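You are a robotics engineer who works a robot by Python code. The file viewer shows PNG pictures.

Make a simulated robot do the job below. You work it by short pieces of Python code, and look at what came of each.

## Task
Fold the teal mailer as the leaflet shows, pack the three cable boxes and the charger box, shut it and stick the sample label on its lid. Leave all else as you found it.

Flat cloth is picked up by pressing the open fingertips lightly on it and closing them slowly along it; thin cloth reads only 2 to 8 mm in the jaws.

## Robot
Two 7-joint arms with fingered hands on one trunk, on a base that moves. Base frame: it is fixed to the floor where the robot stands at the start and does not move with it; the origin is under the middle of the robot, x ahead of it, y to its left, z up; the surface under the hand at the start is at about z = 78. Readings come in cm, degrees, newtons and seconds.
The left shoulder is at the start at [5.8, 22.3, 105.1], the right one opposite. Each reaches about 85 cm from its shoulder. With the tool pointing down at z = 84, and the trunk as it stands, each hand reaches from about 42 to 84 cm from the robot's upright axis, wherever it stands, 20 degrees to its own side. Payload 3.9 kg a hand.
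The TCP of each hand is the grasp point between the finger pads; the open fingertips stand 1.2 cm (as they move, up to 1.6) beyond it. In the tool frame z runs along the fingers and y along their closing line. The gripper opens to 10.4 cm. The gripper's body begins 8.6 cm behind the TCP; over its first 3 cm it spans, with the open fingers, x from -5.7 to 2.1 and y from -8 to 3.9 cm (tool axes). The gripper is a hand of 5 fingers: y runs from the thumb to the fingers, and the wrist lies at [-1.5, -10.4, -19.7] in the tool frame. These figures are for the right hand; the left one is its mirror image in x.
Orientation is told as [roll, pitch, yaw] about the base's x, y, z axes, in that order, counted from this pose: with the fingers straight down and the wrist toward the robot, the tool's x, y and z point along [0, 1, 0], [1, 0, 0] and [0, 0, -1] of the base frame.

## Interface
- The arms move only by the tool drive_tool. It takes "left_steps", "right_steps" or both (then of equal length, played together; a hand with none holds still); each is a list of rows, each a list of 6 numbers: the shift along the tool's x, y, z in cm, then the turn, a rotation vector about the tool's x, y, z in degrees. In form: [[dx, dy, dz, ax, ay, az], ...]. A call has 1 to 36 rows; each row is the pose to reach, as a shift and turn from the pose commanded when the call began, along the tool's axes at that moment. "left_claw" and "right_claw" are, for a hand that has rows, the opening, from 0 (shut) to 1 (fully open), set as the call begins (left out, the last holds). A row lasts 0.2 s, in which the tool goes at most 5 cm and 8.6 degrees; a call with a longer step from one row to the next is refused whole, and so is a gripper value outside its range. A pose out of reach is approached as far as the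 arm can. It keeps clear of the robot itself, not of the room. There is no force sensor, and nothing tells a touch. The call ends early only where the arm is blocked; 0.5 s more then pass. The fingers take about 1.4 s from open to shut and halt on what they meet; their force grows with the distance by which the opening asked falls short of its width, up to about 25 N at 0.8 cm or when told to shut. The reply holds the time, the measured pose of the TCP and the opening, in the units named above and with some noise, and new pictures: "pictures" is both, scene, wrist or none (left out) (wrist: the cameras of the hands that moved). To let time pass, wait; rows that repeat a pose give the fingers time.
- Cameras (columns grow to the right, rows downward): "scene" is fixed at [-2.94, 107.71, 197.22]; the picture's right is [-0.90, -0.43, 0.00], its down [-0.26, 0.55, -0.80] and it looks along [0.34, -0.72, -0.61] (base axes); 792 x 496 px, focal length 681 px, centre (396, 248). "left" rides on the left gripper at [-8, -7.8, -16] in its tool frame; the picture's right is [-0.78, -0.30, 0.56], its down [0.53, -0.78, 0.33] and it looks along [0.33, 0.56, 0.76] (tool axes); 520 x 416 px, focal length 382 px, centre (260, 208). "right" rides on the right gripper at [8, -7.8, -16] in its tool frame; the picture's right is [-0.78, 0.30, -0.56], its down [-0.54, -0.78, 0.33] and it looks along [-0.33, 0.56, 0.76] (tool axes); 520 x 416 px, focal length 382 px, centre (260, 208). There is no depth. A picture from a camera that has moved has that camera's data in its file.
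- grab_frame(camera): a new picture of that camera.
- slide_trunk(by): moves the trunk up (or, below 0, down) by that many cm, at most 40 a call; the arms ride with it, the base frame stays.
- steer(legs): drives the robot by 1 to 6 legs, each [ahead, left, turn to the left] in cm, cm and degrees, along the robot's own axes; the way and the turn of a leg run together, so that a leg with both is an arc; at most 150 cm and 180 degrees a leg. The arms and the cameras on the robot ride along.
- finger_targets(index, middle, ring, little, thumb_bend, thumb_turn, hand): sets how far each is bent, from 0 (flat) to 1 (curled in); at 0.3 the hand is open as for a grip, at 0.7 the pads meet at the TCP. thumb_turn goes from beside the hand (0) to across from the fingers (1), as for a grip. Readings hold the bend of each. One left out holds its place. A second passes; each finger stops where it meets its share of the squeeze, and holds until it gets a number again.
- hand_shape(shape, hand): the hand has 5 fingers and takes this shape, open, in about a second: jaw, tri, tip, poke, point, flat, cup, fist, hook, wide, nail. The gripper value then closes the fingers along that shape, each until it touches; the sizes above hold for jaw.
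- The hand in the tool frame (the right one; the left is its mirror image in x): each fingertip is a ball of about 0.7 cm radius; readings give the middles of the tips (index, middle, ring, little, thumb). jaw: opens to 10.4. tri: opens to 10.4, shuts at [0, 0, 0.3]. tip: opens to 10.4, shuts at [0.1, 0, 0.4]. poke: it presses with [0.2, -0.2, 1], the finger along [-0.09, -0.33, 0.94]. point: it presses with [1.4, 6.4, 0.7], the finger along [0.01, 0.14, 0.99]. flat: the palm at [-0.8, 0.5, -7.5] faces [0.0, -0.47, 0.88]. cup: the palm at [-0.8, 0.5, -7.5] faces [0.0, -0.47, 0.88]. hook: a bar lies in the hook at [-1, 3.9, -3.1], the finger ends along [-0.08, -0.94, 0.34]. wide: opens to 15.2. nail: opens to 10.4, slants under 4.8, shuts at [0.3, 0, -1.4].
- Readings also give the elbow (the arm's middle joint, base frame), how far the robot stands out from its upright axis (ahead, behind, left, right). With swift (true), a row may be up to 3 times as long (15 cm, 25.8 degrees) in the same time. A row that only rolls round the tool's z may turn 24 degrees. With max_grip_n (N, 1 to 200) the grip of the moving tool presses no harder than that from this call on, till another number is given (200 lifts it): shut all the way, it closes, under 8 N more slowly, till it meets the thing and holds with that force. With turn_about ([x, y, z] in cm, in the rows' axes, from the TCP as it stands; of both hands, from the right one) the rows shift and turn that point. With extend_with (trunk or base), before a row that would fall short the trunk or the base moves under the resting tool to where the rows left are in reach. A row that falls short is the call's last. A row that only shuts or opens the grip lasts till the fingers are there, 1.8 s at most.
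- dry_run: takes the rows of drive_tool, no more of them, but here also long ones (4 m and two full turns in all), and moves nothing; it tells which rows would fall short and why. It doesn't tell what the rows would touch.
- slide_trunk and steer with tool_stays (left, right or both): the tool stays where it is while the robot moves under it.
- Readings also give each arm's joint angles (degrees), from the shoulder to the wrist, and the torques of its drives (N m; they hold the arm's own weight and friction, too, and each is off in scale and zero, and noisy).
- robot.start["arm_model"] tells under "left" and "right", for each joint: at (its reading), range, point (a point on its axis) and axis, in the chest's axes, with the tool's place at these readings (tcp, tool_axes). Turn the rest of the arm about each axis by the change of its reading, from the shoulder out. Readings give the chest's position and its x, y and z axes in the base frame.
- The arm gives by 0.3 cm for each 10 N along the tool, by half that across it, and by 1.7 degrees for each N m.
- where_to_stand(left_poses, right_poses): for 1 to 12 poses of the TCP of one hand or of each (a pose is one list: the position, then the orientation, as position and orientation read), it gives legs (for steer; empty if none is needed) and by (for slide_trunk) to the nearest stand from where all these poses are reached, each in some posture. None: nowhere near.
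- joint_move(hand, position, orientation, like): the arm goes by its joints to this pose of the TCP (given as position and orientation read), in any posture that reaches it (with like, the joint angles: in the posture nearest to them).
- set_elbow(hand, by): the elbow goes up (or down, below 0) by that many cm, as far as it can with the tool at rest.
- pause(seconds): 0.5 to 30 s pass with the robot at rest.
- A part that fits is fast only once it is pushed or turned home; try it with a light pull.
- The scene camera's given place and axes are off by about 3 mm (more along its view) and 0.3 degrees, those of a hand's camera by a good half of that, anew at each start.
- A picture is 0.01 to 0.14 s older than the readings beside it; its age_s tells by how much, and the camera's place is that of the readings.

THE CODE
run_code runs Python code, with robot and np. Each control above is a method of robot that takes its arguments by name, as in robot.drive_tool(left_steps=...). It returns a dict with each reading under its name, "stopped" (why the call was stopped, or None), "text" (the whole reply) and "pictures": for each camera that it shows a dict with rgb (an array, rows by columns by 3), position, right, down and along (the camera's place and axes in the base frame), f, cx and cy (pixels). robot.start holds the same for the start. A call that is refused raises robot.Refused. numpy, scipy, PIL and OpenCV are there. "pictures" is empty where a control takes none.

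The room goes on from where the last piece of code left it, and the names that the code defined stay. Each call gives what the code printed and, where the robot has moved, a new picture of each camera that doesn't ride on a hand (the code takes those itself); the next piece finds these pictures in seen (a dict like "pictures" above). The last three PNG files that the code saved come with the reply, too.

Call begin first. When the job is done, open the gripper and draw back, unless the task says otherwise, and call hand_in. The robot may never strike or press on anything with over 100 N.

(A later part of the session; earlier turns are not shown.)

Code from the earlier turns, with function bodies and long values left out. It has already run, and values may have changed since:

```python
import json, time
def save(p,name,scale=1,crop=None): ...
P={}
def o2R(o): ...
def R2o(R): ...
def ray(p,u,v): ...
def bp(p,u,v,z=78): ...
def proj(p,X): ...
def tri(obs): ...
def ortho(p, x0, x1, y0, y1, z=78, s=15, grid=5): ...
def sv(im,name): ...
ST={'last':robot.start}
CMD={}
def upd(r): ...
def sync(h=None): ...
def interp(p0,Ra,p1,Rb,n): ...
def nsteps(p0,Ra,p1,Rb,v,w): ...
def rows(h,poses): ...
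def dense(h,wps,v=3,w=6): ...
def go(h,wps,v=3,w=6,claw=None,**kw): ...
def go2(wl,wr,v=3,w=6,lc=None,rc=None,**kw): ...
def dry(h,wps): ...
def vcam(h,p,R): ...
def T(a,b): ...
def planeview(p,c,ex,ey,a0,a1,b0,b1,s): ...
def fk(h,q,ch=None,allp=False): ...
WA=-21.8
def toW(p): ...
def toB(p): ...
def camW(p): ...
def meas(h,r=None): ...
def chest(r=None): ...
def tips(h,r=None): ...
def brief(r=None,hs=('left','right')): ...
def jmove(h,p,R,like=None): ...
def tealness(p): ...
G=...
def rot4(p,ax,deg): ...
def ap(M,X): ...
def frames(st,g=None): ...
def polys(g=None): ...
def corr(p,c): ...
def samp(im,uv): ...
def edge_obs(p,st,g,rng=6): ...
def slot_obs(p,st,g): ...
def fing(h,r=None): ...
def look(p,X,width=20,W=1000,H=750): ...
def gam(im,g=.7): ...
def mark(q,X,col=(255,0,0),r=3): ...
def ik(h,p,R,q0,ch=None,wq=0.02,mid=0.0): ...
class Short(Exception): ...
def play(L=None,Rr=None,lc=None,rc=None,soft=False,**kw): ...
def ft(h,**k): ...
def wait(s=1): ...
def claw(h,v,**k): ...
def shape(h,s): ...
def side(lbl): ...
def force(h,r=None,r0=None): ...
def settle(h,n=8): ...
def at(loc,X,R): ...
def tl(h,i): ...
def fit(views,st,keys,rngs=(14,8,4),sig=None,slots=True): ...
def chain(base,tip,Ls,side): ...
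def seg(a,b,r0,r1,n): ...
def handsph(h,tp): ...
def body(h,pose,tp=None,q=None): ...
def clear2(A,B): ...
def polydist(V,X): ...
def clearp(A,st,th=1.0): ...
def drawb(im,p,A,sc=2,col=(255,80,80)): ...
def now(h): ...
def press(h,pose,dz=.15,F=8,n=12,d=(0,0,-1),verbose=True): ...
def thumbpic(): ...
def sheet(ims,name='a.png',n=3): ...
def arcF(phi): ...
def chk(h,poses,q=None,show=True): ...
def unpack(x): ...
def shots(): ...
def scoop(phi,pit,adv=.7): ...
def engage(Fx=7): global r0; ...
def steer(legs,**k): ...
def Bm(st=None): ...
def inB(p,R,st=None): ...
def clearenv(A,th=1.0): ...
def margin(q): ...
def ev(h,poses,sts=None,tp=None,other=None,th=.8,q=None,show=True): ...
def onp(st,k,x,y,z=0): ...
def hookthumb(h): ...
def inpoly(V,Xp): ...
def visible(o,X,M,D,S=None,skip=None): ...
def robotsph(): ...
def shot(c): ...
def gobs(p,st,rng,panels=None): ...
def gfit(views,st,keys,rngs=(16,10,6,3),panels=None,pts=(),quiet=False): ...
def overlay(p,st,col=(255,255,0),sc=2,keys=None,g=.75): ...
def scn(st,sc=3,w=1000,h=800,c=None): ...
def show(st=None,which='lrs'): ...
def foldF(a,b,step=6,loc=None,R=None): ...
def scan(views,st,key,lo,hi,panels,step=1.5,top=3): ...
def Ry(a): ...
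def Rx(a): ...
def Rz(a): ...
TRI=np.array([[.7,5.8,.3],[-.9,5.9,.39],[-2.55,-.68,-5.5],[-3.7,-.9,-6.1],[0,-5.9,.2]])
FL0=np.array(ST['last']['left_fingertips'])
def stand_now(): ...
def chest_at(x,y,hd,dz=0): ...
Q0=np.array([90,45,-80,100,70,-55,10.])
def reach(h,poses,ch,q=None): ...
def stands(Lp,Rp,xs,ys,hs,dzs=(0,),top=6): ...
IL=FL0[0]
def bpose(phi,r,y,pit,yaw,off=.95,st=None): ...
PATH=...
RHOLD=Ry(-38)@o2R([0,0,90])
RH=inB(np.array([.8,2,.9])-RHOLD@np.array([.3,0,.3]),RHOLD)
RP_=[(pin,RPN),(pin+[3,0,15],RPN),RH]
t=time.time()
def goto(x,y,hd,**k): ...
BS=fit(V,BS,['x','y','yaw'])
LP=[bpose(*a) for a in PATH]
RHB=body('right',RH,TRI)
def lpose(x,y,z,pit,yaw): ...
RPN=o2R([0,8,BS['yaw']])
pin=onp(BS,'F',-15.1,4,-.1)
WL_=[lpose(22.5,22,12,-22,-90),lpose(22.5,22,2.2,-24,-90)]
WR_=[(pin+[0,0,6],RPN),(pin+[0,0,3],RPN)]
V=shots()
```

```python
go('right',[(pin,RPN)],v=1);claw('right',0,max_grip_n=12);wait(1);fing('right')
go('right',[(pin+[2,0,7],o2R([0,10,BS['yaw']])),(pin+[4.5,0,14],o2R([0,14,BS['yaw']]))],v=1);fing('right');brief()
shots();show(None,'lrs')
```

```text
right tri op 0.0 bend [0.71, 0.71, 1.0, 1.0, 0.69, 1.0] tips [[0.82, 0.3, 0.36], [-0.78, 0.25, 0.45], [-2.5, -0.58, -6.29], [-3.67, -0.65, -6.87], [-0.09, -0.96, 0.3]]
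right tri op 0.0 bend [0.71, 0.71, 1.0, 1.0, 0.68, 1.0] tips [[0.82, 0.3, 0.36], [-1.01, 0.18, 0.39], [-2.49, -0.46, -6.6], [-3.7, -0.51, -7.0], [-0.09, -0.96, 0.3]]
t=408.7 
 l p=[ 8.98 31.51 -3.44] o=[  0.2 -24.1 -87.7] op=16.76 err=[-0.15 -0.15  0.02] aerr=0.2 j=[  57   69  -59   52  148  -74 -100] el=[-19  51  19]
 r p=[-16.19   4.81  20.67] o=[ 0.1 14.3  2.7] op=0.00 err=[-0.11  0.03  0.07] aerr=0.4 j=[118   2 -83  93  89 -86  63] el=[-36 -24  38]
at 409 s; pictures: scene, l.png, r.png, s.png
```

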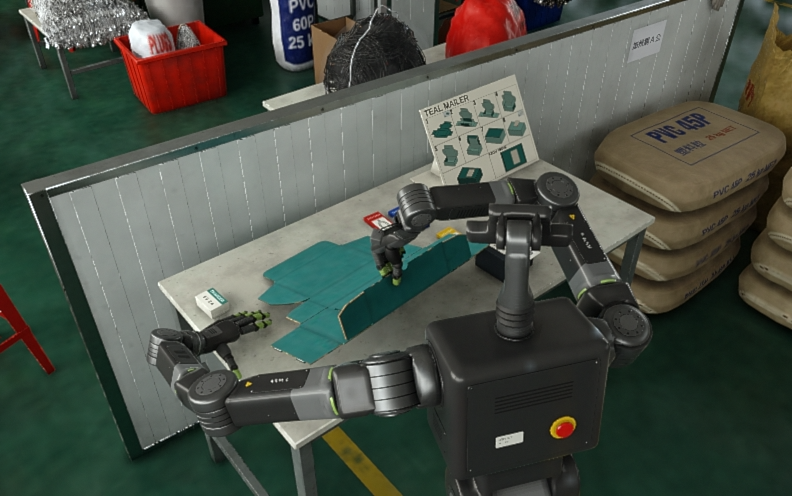

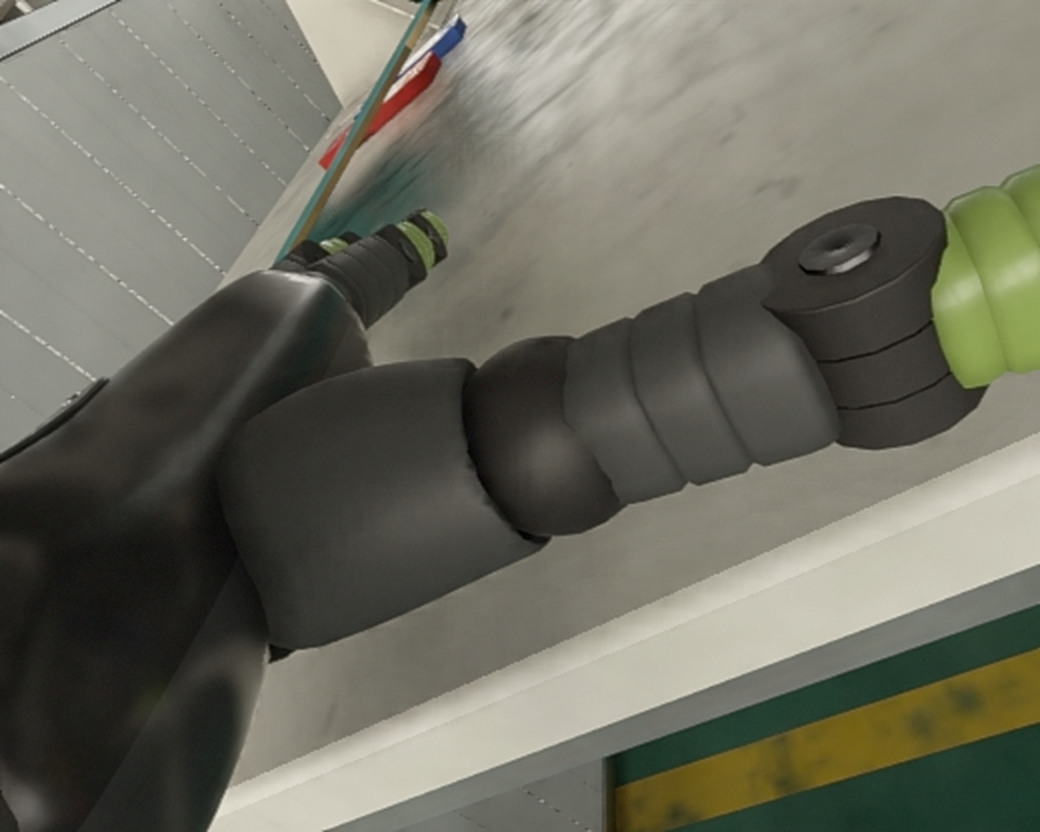

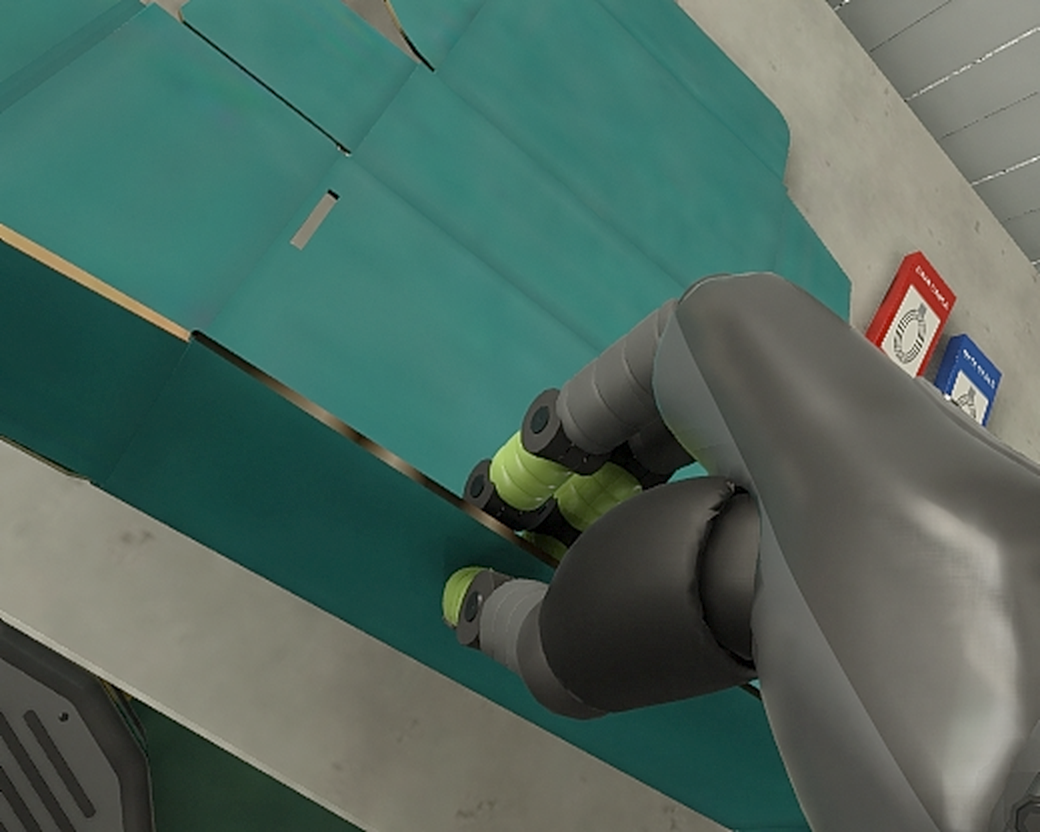

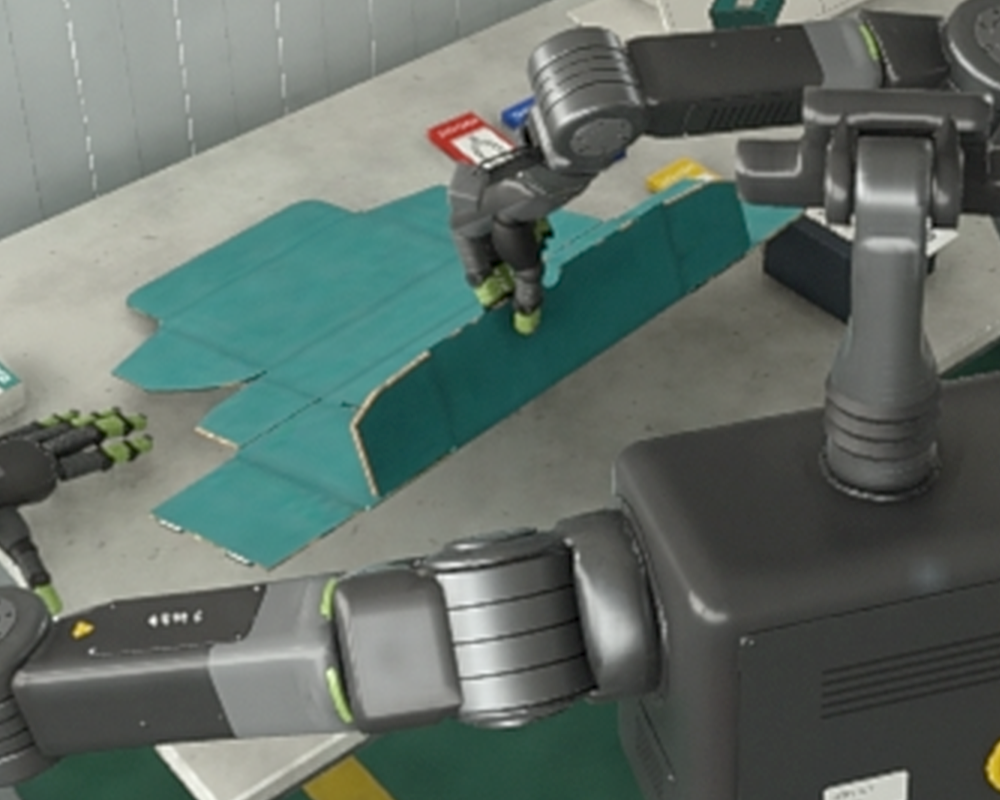

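```python
go('left',[lpose(22,22,1.4,-26,-90),lpose(22,15,1.4,-26,-90),lpose(22,11.5,2.0,-29,-90)],v=1);brief(hs=['left'])
shots();show(None,'l')
go('right',[(pin+[2.5,0,7],o2R([0,12,BS['yaw']])),(pin+[1,0,.1],o2R([0,14,BS['yaw']]))],v=1);claw('right',.4);wait(.6)
go('right',[(pin+[1.5,0,7],RPN)],v=1.5);shots();show(None,'rs');brief()
```

```text
t=411.7 
 l p=[ 8.98 20.49 -4.33] o=[  0.2 -29.1 -88. ] op=16.76 err=[-0.1  -0.13 -0.03] aerr=0.3 j=[ 52  61 -50  61 142 -63 -93] el=[-19  49  15]
t=419.2 
 l p=[ 8.99 20.53 -4.21] o=[  0.3 -28.9 -87.8] op=16.77 err=[-0.09 -0.09  0.09] aerr=0.3 j=[ 52  61 -50  61 142 -63 -93] el=[-18  48  15]
 r p=[-18.93   4.65  13.77] o=[0.2 8.1 2.2] op=4.16 err=[ 0.14 -0.13  0.17] aerr=0.3 j=[115   6 -89 110  77 -80  77] el=[-36 -26  36]
at 419 s; pictures: scene, l.png, r.png, s.png
```

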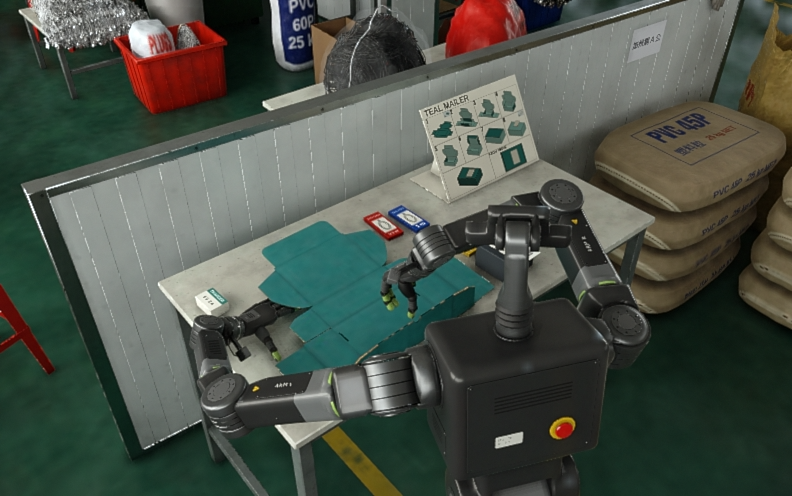

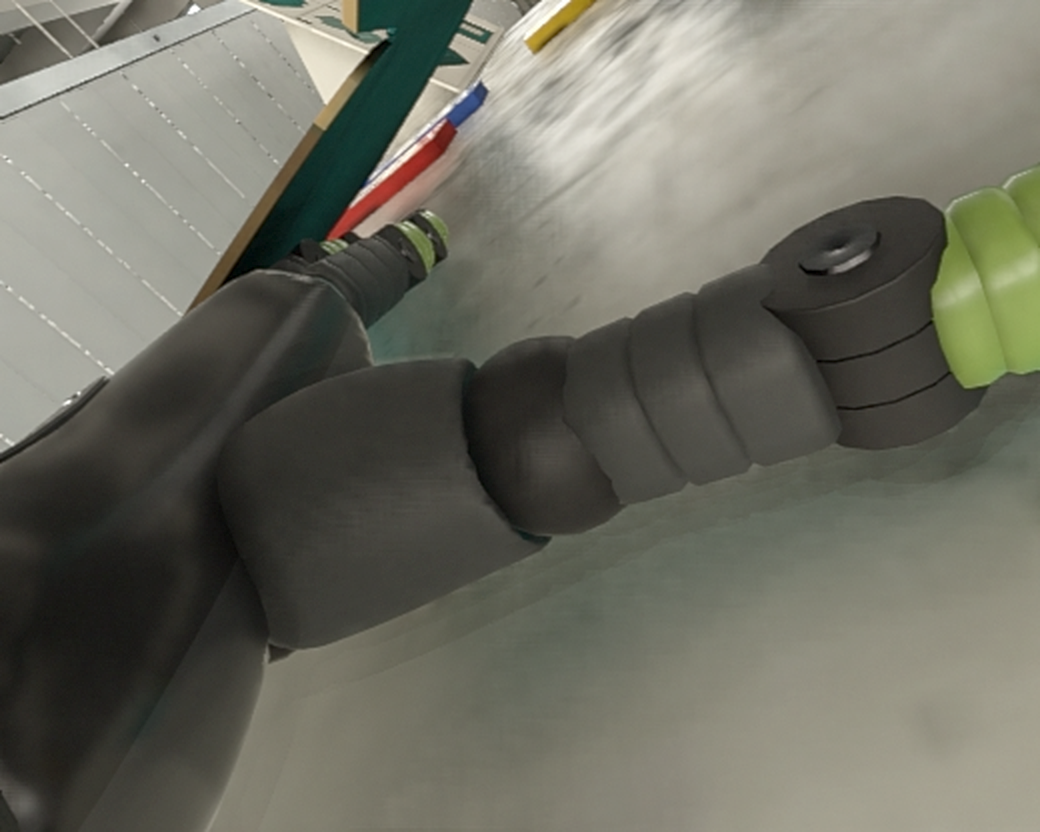

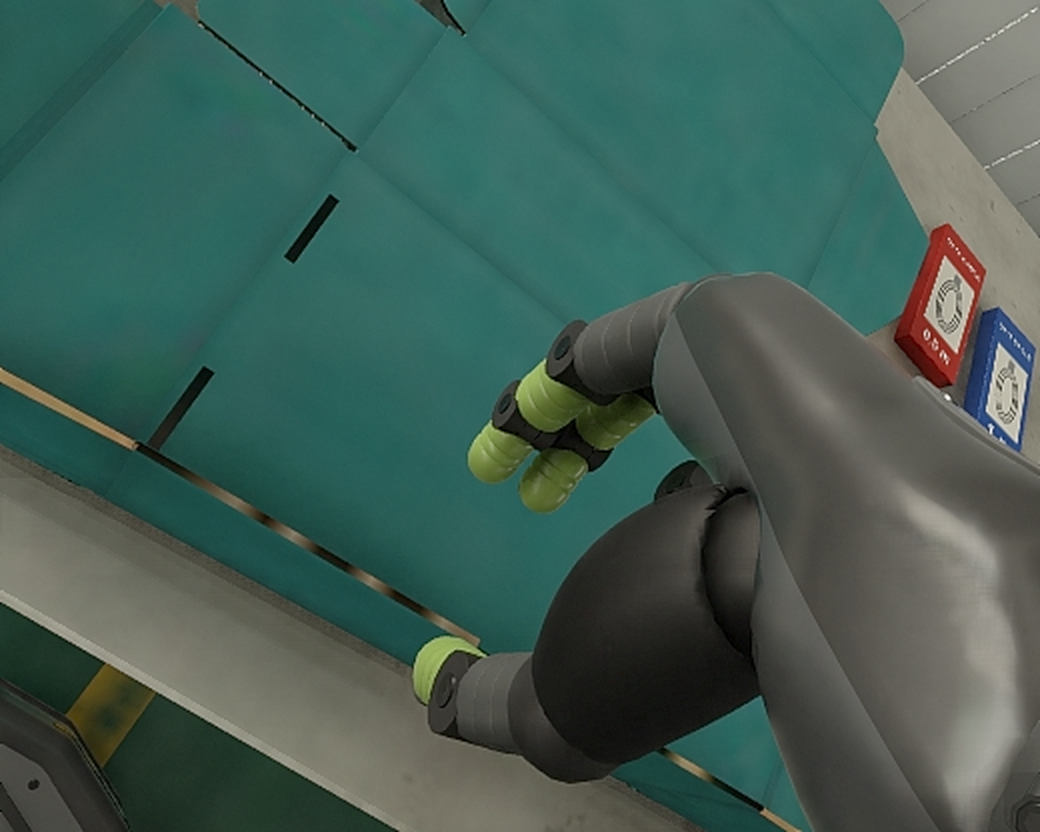

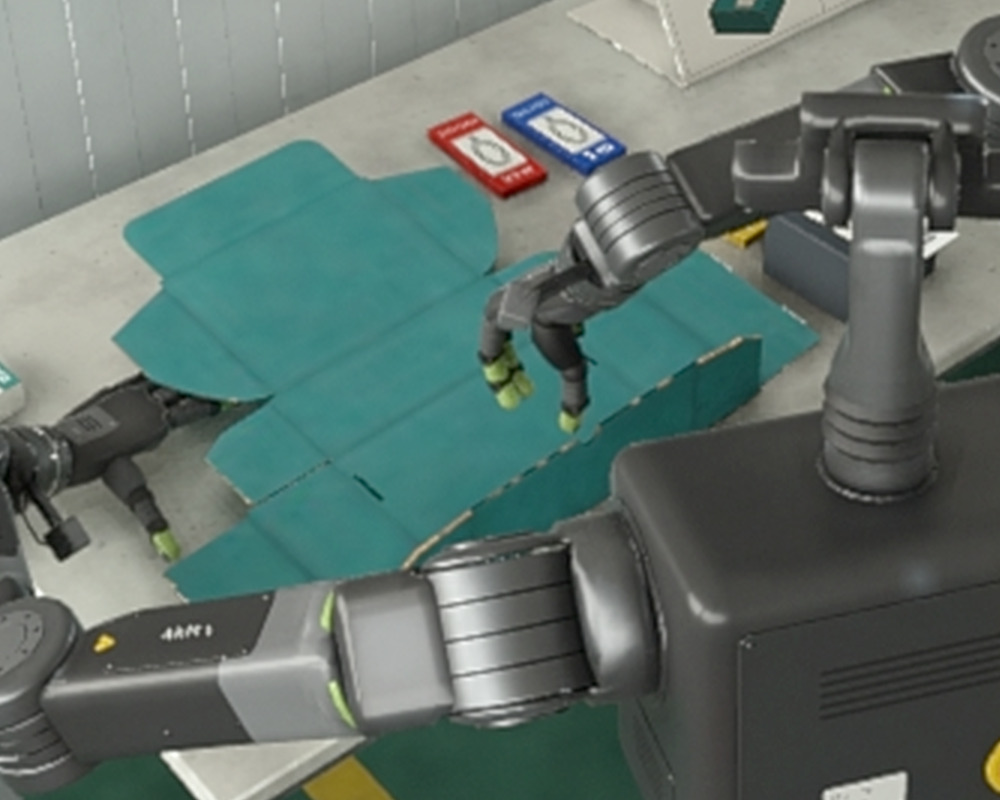

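```python
_frames=frames
def frames(st,g=None):
    M=_frames(st,g)
    if st.get('pit',0) or st.get('rol',0):
        B=M['base'];T=B@rot4([-8.55,0,0],[0,-1,0],st.get('pit',0))@rot4([0,0,0],[1,0,0],st.get('rol',0))@np.linalg.inv(B);M={k:T@v for k,v in M.items()}
    return M
T1=gfit([P['right'],P['scene']],dict(BS,pit=9,F=102),['x','y','yaw','pit','Lid','B','F'],rngs=(24,16,10,6,3));show(T1,'rs')
BS.update({k:T1[k] for k in('x','y','yaw')})
RH=inB(np.array([1.2,2,.95])-RHOLD@np.array([.35,0,.3]),RHOLD);dn=RH[1][:,2]
WR_=[(RH[0]-dn*7+[3,0,7],RH[1]),(RH[0]-dn*2+[1,0,3],RH[1]),(RH[0]+[0,0,1.5],RH[1]),RH]
ev('right',WR_,[T1,T1,dict(T1,pit=5),dict(BS,B=20)],tp=TRI)
```

```text
[103, 233] med 0.51 {'x': -11.6, 'y': 0.88, 'yaw': 0.89, 'pit': 7.91, 'Lid': 0.15, 'B': 0.13, 'F': 90.56}
  0 [102  20 -87 107  85 -42 -41] e=0.0 |   
  1 [ 87  19 -84 104  73 -44 -45] e=0.0 |   
  2 [ 79  18 -80 102  69 -46 -49] e=0.0 | base/indextip:0.5+  
  3 [ 75  17 -78 102  67 -48 -52] e=0.0 | base/middletip:0.8+ base/thumbtip:0.3+ base/indextip:-0.2+ F/palm:0.1+ F/thumb:0.2+ table/thumbtip:0.5 table/indextip:0.0
at 419 s; pictures: r.png, s.png
```

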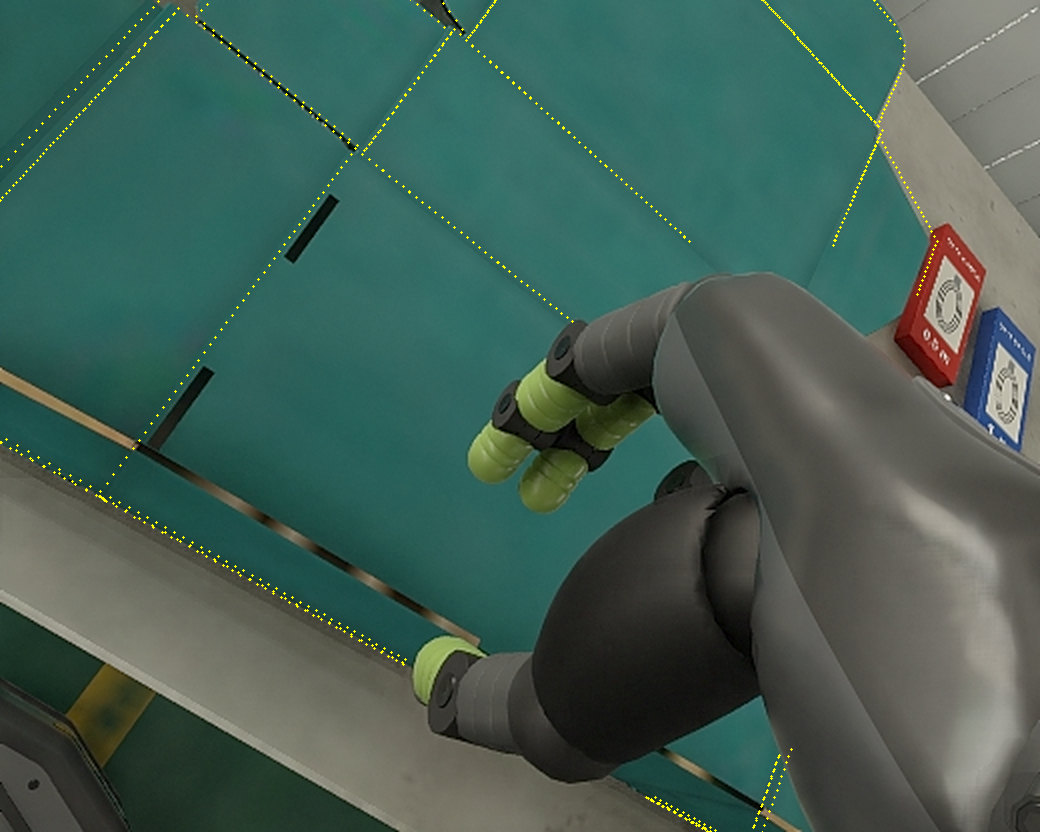

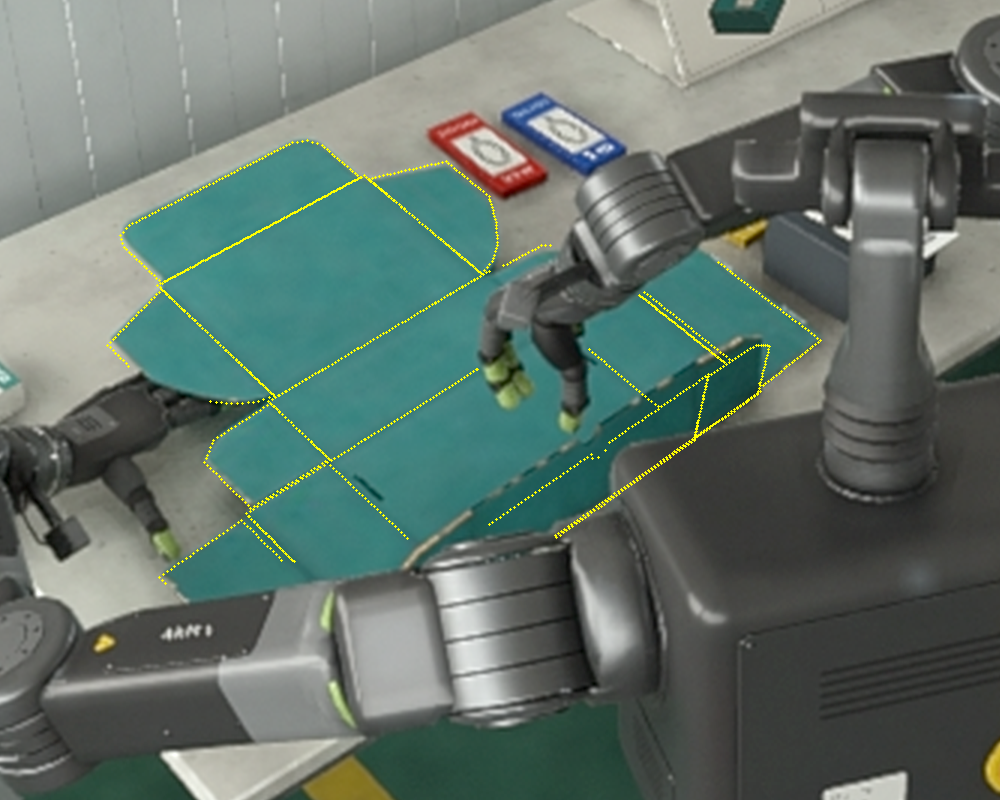

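```python
RHOLD=Ry(-32)@o2R([0,1.5,90])
RH=inB(np.array([1.2,3,1.3])-RHOLD@np.array([.35,0,.3]),RHOLD);dn=RH[1][:,2]
claw('right',1,max_grip_n=200)
go('right',[(RH[0]-dn*7+[3,0,7],RH[1]),(RH[0]-dn*2+[1,0,2.5],RH[1])],v=2)
go('right',[(RH[0]+[0,0,1.0],RH[1])],v=.6);r0=ST['last']
press('right',RH,dz=.3,F=15,n=8);fing('right')
V=shots();T1=gfit([P['right'],P['scene']],dict(BS,B=18,F=101,Lid=3),['x','y','yaw','Lid','B','WL'],rngs=(24,16,10,6,3));show(T1,'rs')
```

```text
0.30 [ 0.06 -0.21  0.16] [0.84 1.65 7.56 8.79 1.49] [-0.13 -1.9   0.49]
  0.60 [ 0.03 -0.08  0.4 ] [0.81 1.6  7.5  8.73 1.46] [ 0.45 -1.21  2.63]
  0.90 [-0.07 -0.07  0.64] [0.75 1.59 7.43 8.66 1.35] [-2.09 -2.76  7.76]
  1.20 [-0.06 -0.06  0.91] [0.82 1.63 7.39 8.62 1.26] [-3.08 -4.73 12.5 ]
  1.50 [ 0.09 -0.11  1.17] [0.85 1.65 7.34 8.57 1.16] [-2.84 -4.86 15.98]
right tri op 10.13 bend [0.3, 0.3, 0.95, 0.97, 0.29, 0.97] tips [[0.88, 6.09, 0.27], [-0.89, 5.92, 0.44], [-2.44, -0.74, -5.5], [-3.6, -0.75, -6.22], [-0.06, -5.94, 0.18]]
[41, 249] med 0.53 {'x': -12.05, 'y': 0.7, 'yaw': 1.12, 'Lid': 2.06, 'B': 16.66, 'WL': 8.86}
at 435 s; pictures: scene, r.png, s.png
```

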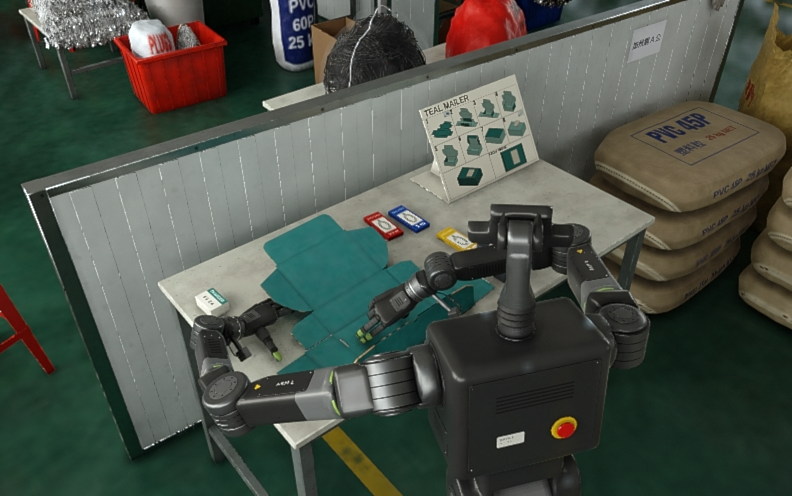

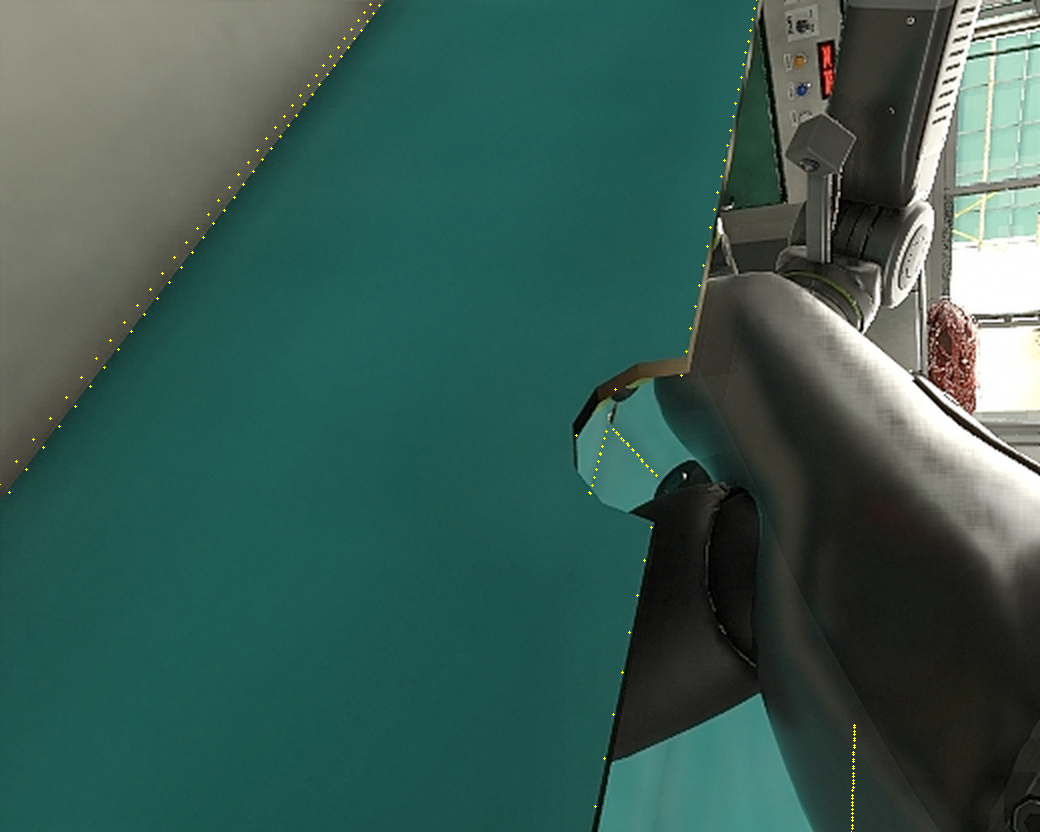

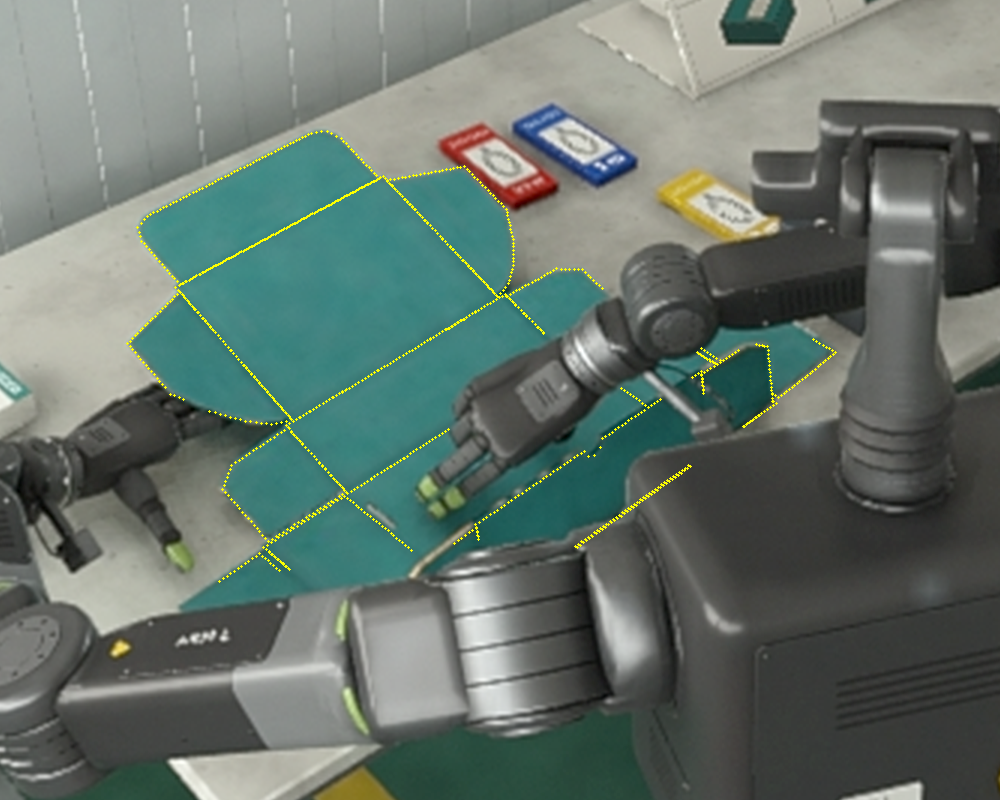

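```python
BS.update({k:T1[k] for k in('x','y','yaw')});BS['F']=101
def turn(h,D,c=None):
    p,R=CMD[h];c=p if c is None else np.array(c);return (c+D@(p-c),D@R)
go('right',[turn('right',Rx(1.8),tips('right')[0])]);print(tips('right')[:,2],force('right',ST['last'],ST['r0right']))
r0=ST['last']
def bp_interp(a,b,n): return [bpose(*(np.array(a)+(np.array(b)-np.array(a))*k/n)) for k in range(1,n+1)]
PATH=[(12,12.5,11.5,-29,-90),(24,12.5,11,-35,-93),(42,12,10.5,-38,-97),(65,11.5,10.5,-35,-102),(88,10,10,-25,-104)]
go('left',[bpose(*PATH[0])],v=1)
for a,b in zip(PATH[:-1],PATH[1:]):
    play(L=bp_interp(a,b,6));print(b,force('left',ST['last'],r0),meas('left')[0]-CMD['left'][0])
    V=shots();T1=gfit([P['scene']],dict(T1,B=b[0],Lid=4),['x','y','yaw','Lid','B','WL'],rngs=(24,16,10,6,3))
    if abs(T1['yaw']-BS['yaw'])>5 or abs(T1['x']-BS['x'])>2: break
show(T1,'ls')
```

```text
[0.86 1.66 7.19 8.42 0.95] [-2.76 -4.56 17.3 ]
(24, 12.5, 11, -35, -93) [ 0.54  0.06 -0.86] [-0.03 -0.15 -0.08]
[265] med 0.05 {'x': -11.94, 'y': 0.59, 'yaw': 1.18, 'Lid': 4.09, 'B': 22.8, 'WL': 6.78}
(42, 12, 10.5, -38, -97) [ 2.24  0.78 -0.09] [ 0.08 -0.18  0.18]
[285] med 0.50 {'x': -11.93, 'y': 0.56, 'yaw': 1.12, 'Lid': 6.63, 'B': 37.94, 'WL': 1.13}
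(65, 11.5, 10.5, -35, -102) [ 2.18 -0.39  1.58] [-0.16 -0.13  0.02]
[273] med 0.24 {'x': -11.94, 'y': 0.59, 'yaw': 1.06, 'Lid': 6.04, 'B': 61.6, 'WL': -0.69}
(88, 10, 10, -25, -104) [ 0.66 -0.63  4.15] [-0.14 -0.03  0.07]
[271] med 0.09 {'x': -11.81, 'y': 0.7, 'yaw': 0.84, 'Lid': 3.48, 'B': 85.77, 'WL': 0.31}
at 448 s; pictures: scene, l.png, s.png
```

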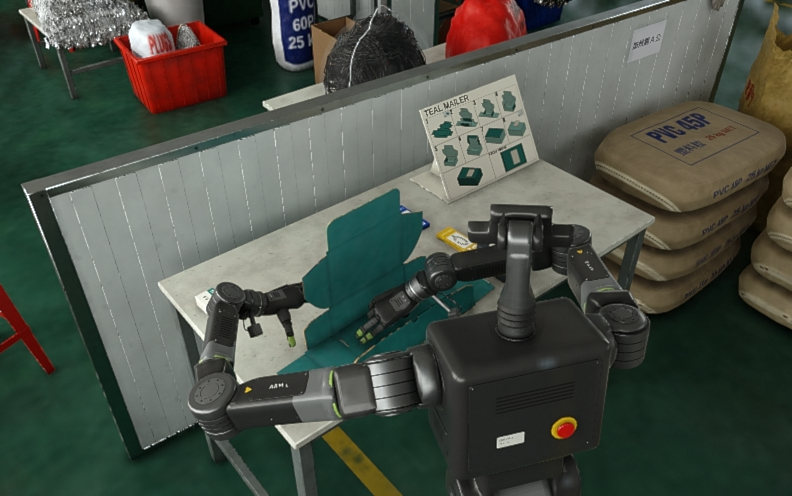

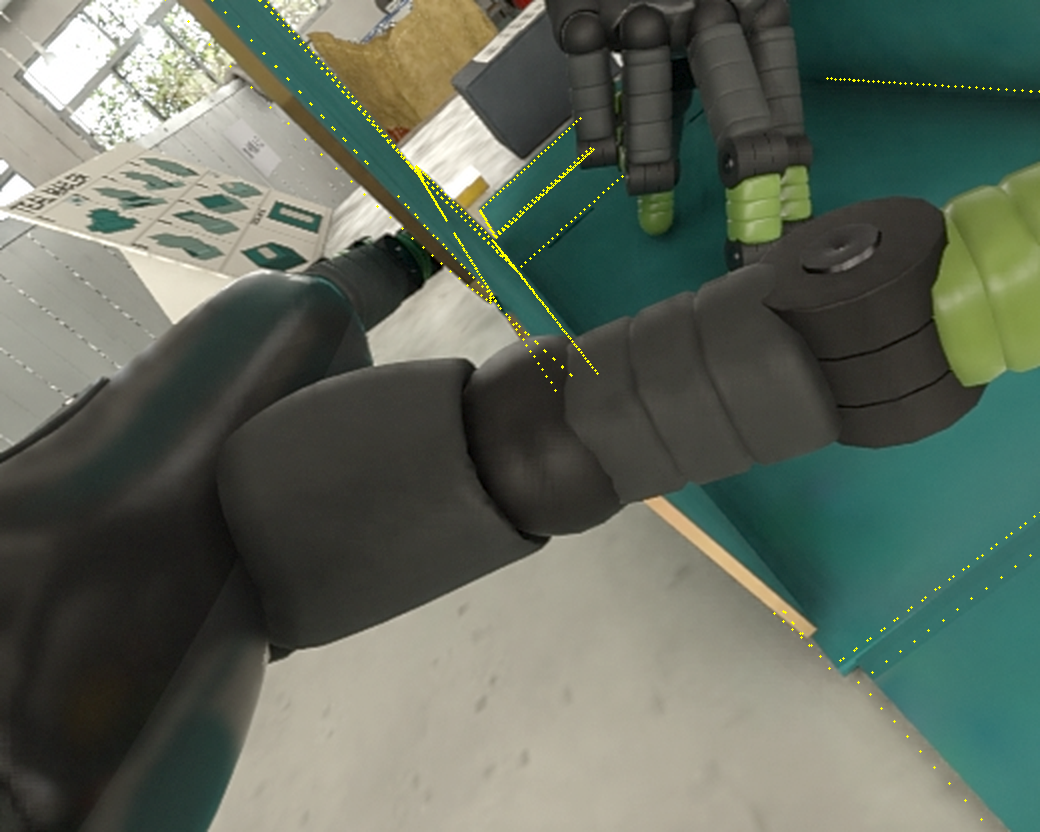

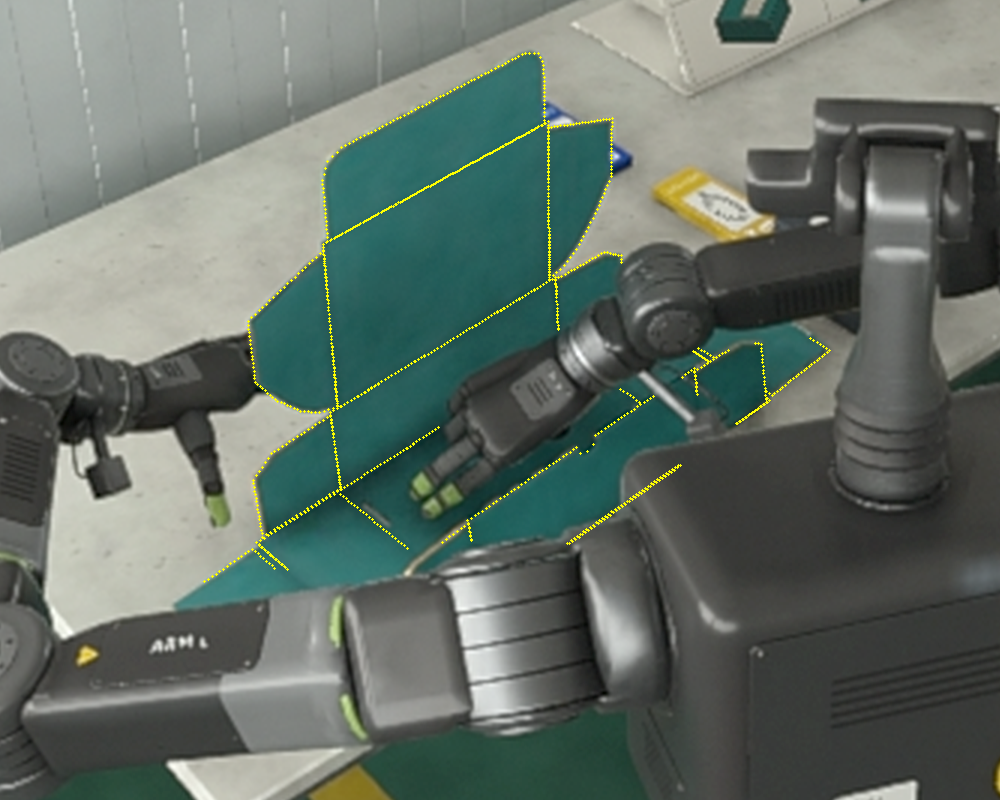

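```python
PB=[(88,10,10,-25,-104),(103,7.2,10,-18,-104),(119,7,10,-12,-101)]
ev('left',[bpose(*a) for a in PB],[dict(BS,B=a[0]) for a in PB],other=now('right'),th=.5);print(clearp(now('right'),dict(BS,B=119),1.5))
play(L=bp_interp(PB[0],PB[1],5)+bp_interp(PB[1],PB[2],5))
V=shots();T1=gfit([P['scene']],dict(T1,B=117,Lid=0),['x','y','yaw','Lid','B'],rngs=(24,16,10,6,3));sv(scn(T1),'a.png')
play(L=bp_interp(PB[2],PB[1],3)+bp_interp(PB[1],(86,8,10.5,-22,-106),4)+bp_interp((86,8,10.5,-22,-106),(62,9,11,-33,-108),4));wait(1)
V=shots();b=scan([P['scene']],dict(T1,Lid=0),'B',55,115,['Lid','T','WL','WR']);T1=gfit([P['scene']],dict(T1,B=b,Lid=0),['x','y','yaw','Lid','B'],rngs=(16,10,6,3));show(T1,'s')
```

```text
0 [ 46  64 -32  83 128 -73 -75] e=0.0 |   (7.8, 'indextip', 'little')
  1 [ 40  65 -27  90 119 -73 -69] e=0.0 |   (5.8, 'indextip', 'little')
  2 [ 36  69 -24 100 113 -69 -60] e=0.0 |   (4.2, 'indextip', 'middle')
base/middletip:0.6+ base/thumbtip:0.2+ base/index:1.4+ base/indextip:-0.1+ Lid/palm:0.3+ Lid/little:0.5+ Lid/littletip:1.3+ Lid/wrist:1.4+ T/wrist:1.4+
[256] med 0.19 {'x': -11.84, 'y': 0.74, 'yaw': 0.88, 'Lid': 0.98, 'B': 114.67}
B [(80.5, 32.9), (115.0, 11.3), (98.5, 11.0)]
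[269] med 0.55 {'x': -11.78, 'y': 0.71, 'yaw': 0.93, 'Lid': -0.26, 'B': 79.99}
at 460 s; pictures: scene, a.png, s.png
```

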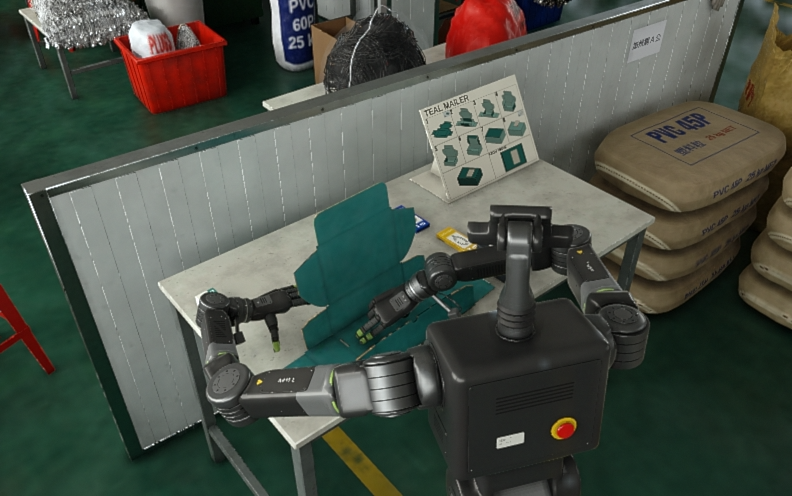

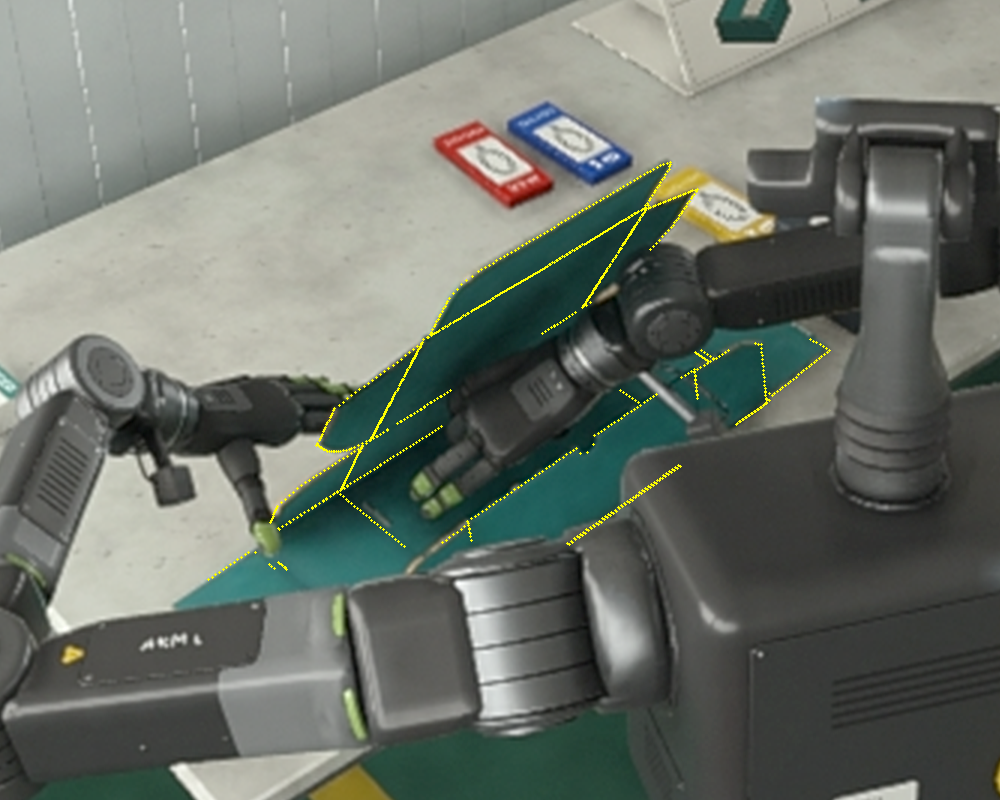

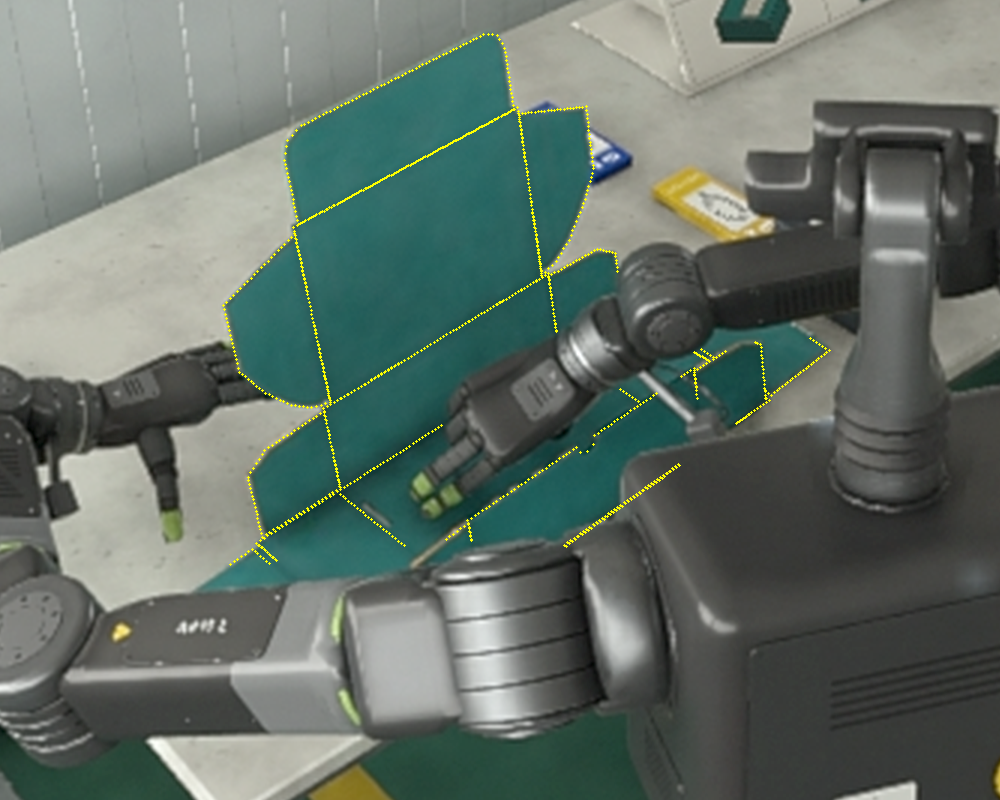

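```python
BS.update({k:T1[k] for k in('x','y','yaw')});BS['B']=80
RHOLD=Ry(-39)@o2R([0,0,90]);RHOLD=Rx(1.8)@RHOLD
RH=inB(np.array([0.4,3,1.45])-RHOLD@np.array([.35,0,.3]),RHOLD)
ev('right',[(RH[0]+[0,0,-.5],RH[1])]*2,[dict(BS,B=123),dict(BS,B=80)],th=1)
go('right',[(CMD['right'][0]+[0,0,2.2],None),(RH[0]+[0,0,.8],RH[1])],v=.8);press('right',RH,dz=.35,F=15,n=8,verbose=False);print(tips('right')[:,2])
V=shots();T1=gfit([P['scene']],dict(T1,Lid=0),['x','y','yaw','Lid','B'],rngs=(10,6,3));BS.update({k:T1[k] for k in('x','y','yaw')})
def overB(tg):
    global T1
    a=(86,7.6,10,-22,-106);e=(tg,7,10,-10,-101)
    go('left',[bpose(78,8,10.5,-24,-106),bpose(*a)],v=1.2);play(L=bp_interp(a,PB[1],4)+bp_interp(PB[1],e,6))
    shot('scene');T1=gfit([P['scene']],dict(T1,B=tg-4,Lid=0),['x','y','yaw','Lid','B'],rngs=(16,10,6,3));sv(scn(T1),'a.png')
    play(L=bp_interp(e,PB[1],4)+bp_interp(PB[1],a,4)+bp_interp(a,(72,8.5,11,-28,-108),3));wait(1)
    shot('scene');b=scan([P['scene']],dict(T1,Lid=0),'B',70,105,['Lid','T','WL','WR']);T1=gfit([P['scene']],dict(T1,B=b,Lid=0),['x','y','yaw','Lid','B'],rngs=(10,6,3));show(T1,'s')
overB(126.5)
```

```text
0 [ 83  19 -89 104  67 -37 -44] e=0.0 | base/middletip:0.9+ base/thumbtip:0.3+ base/indextip:-0.0+ F/palm:-0.5+ F/index:0.8+ F/thumb:-0.3+ table/thumbtip:0.5 table/indextip:0.1 
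  1 [ 77  19 -82 104  66 -42 -47] e=0.0 | base/middletip:0.9+ base/thumbtip:0.3+ base/indextip:-0.0+ F/palm:-0.5+ F/index:0.8+ F/thumb:-0.3+ table/thumbtip:0.5 table/indextip:0.1 
[0.88 1.81 6.96 8.25 0.87]
[263] med 0.09 {'x': -11.91, 'y': 0.76, 'yaw': 1.21, 'Lid': 0.06, 'B': 79.37}
[287] med 0.28 {'x': -12.05, 'y': 0.76, 'yaw': 1.17, 'Lid': -1.63, 'B': 120.63}
B [(85.0, 32.7), (101.5, 10.9)]
[283] med 0.05 {'x': -11.92, 'y': 0.74, 'yaw': 1.25, 'Lid': -0.91, 'B': 85.69}
at 477 s; pictures: scene, a.png, s.png
```

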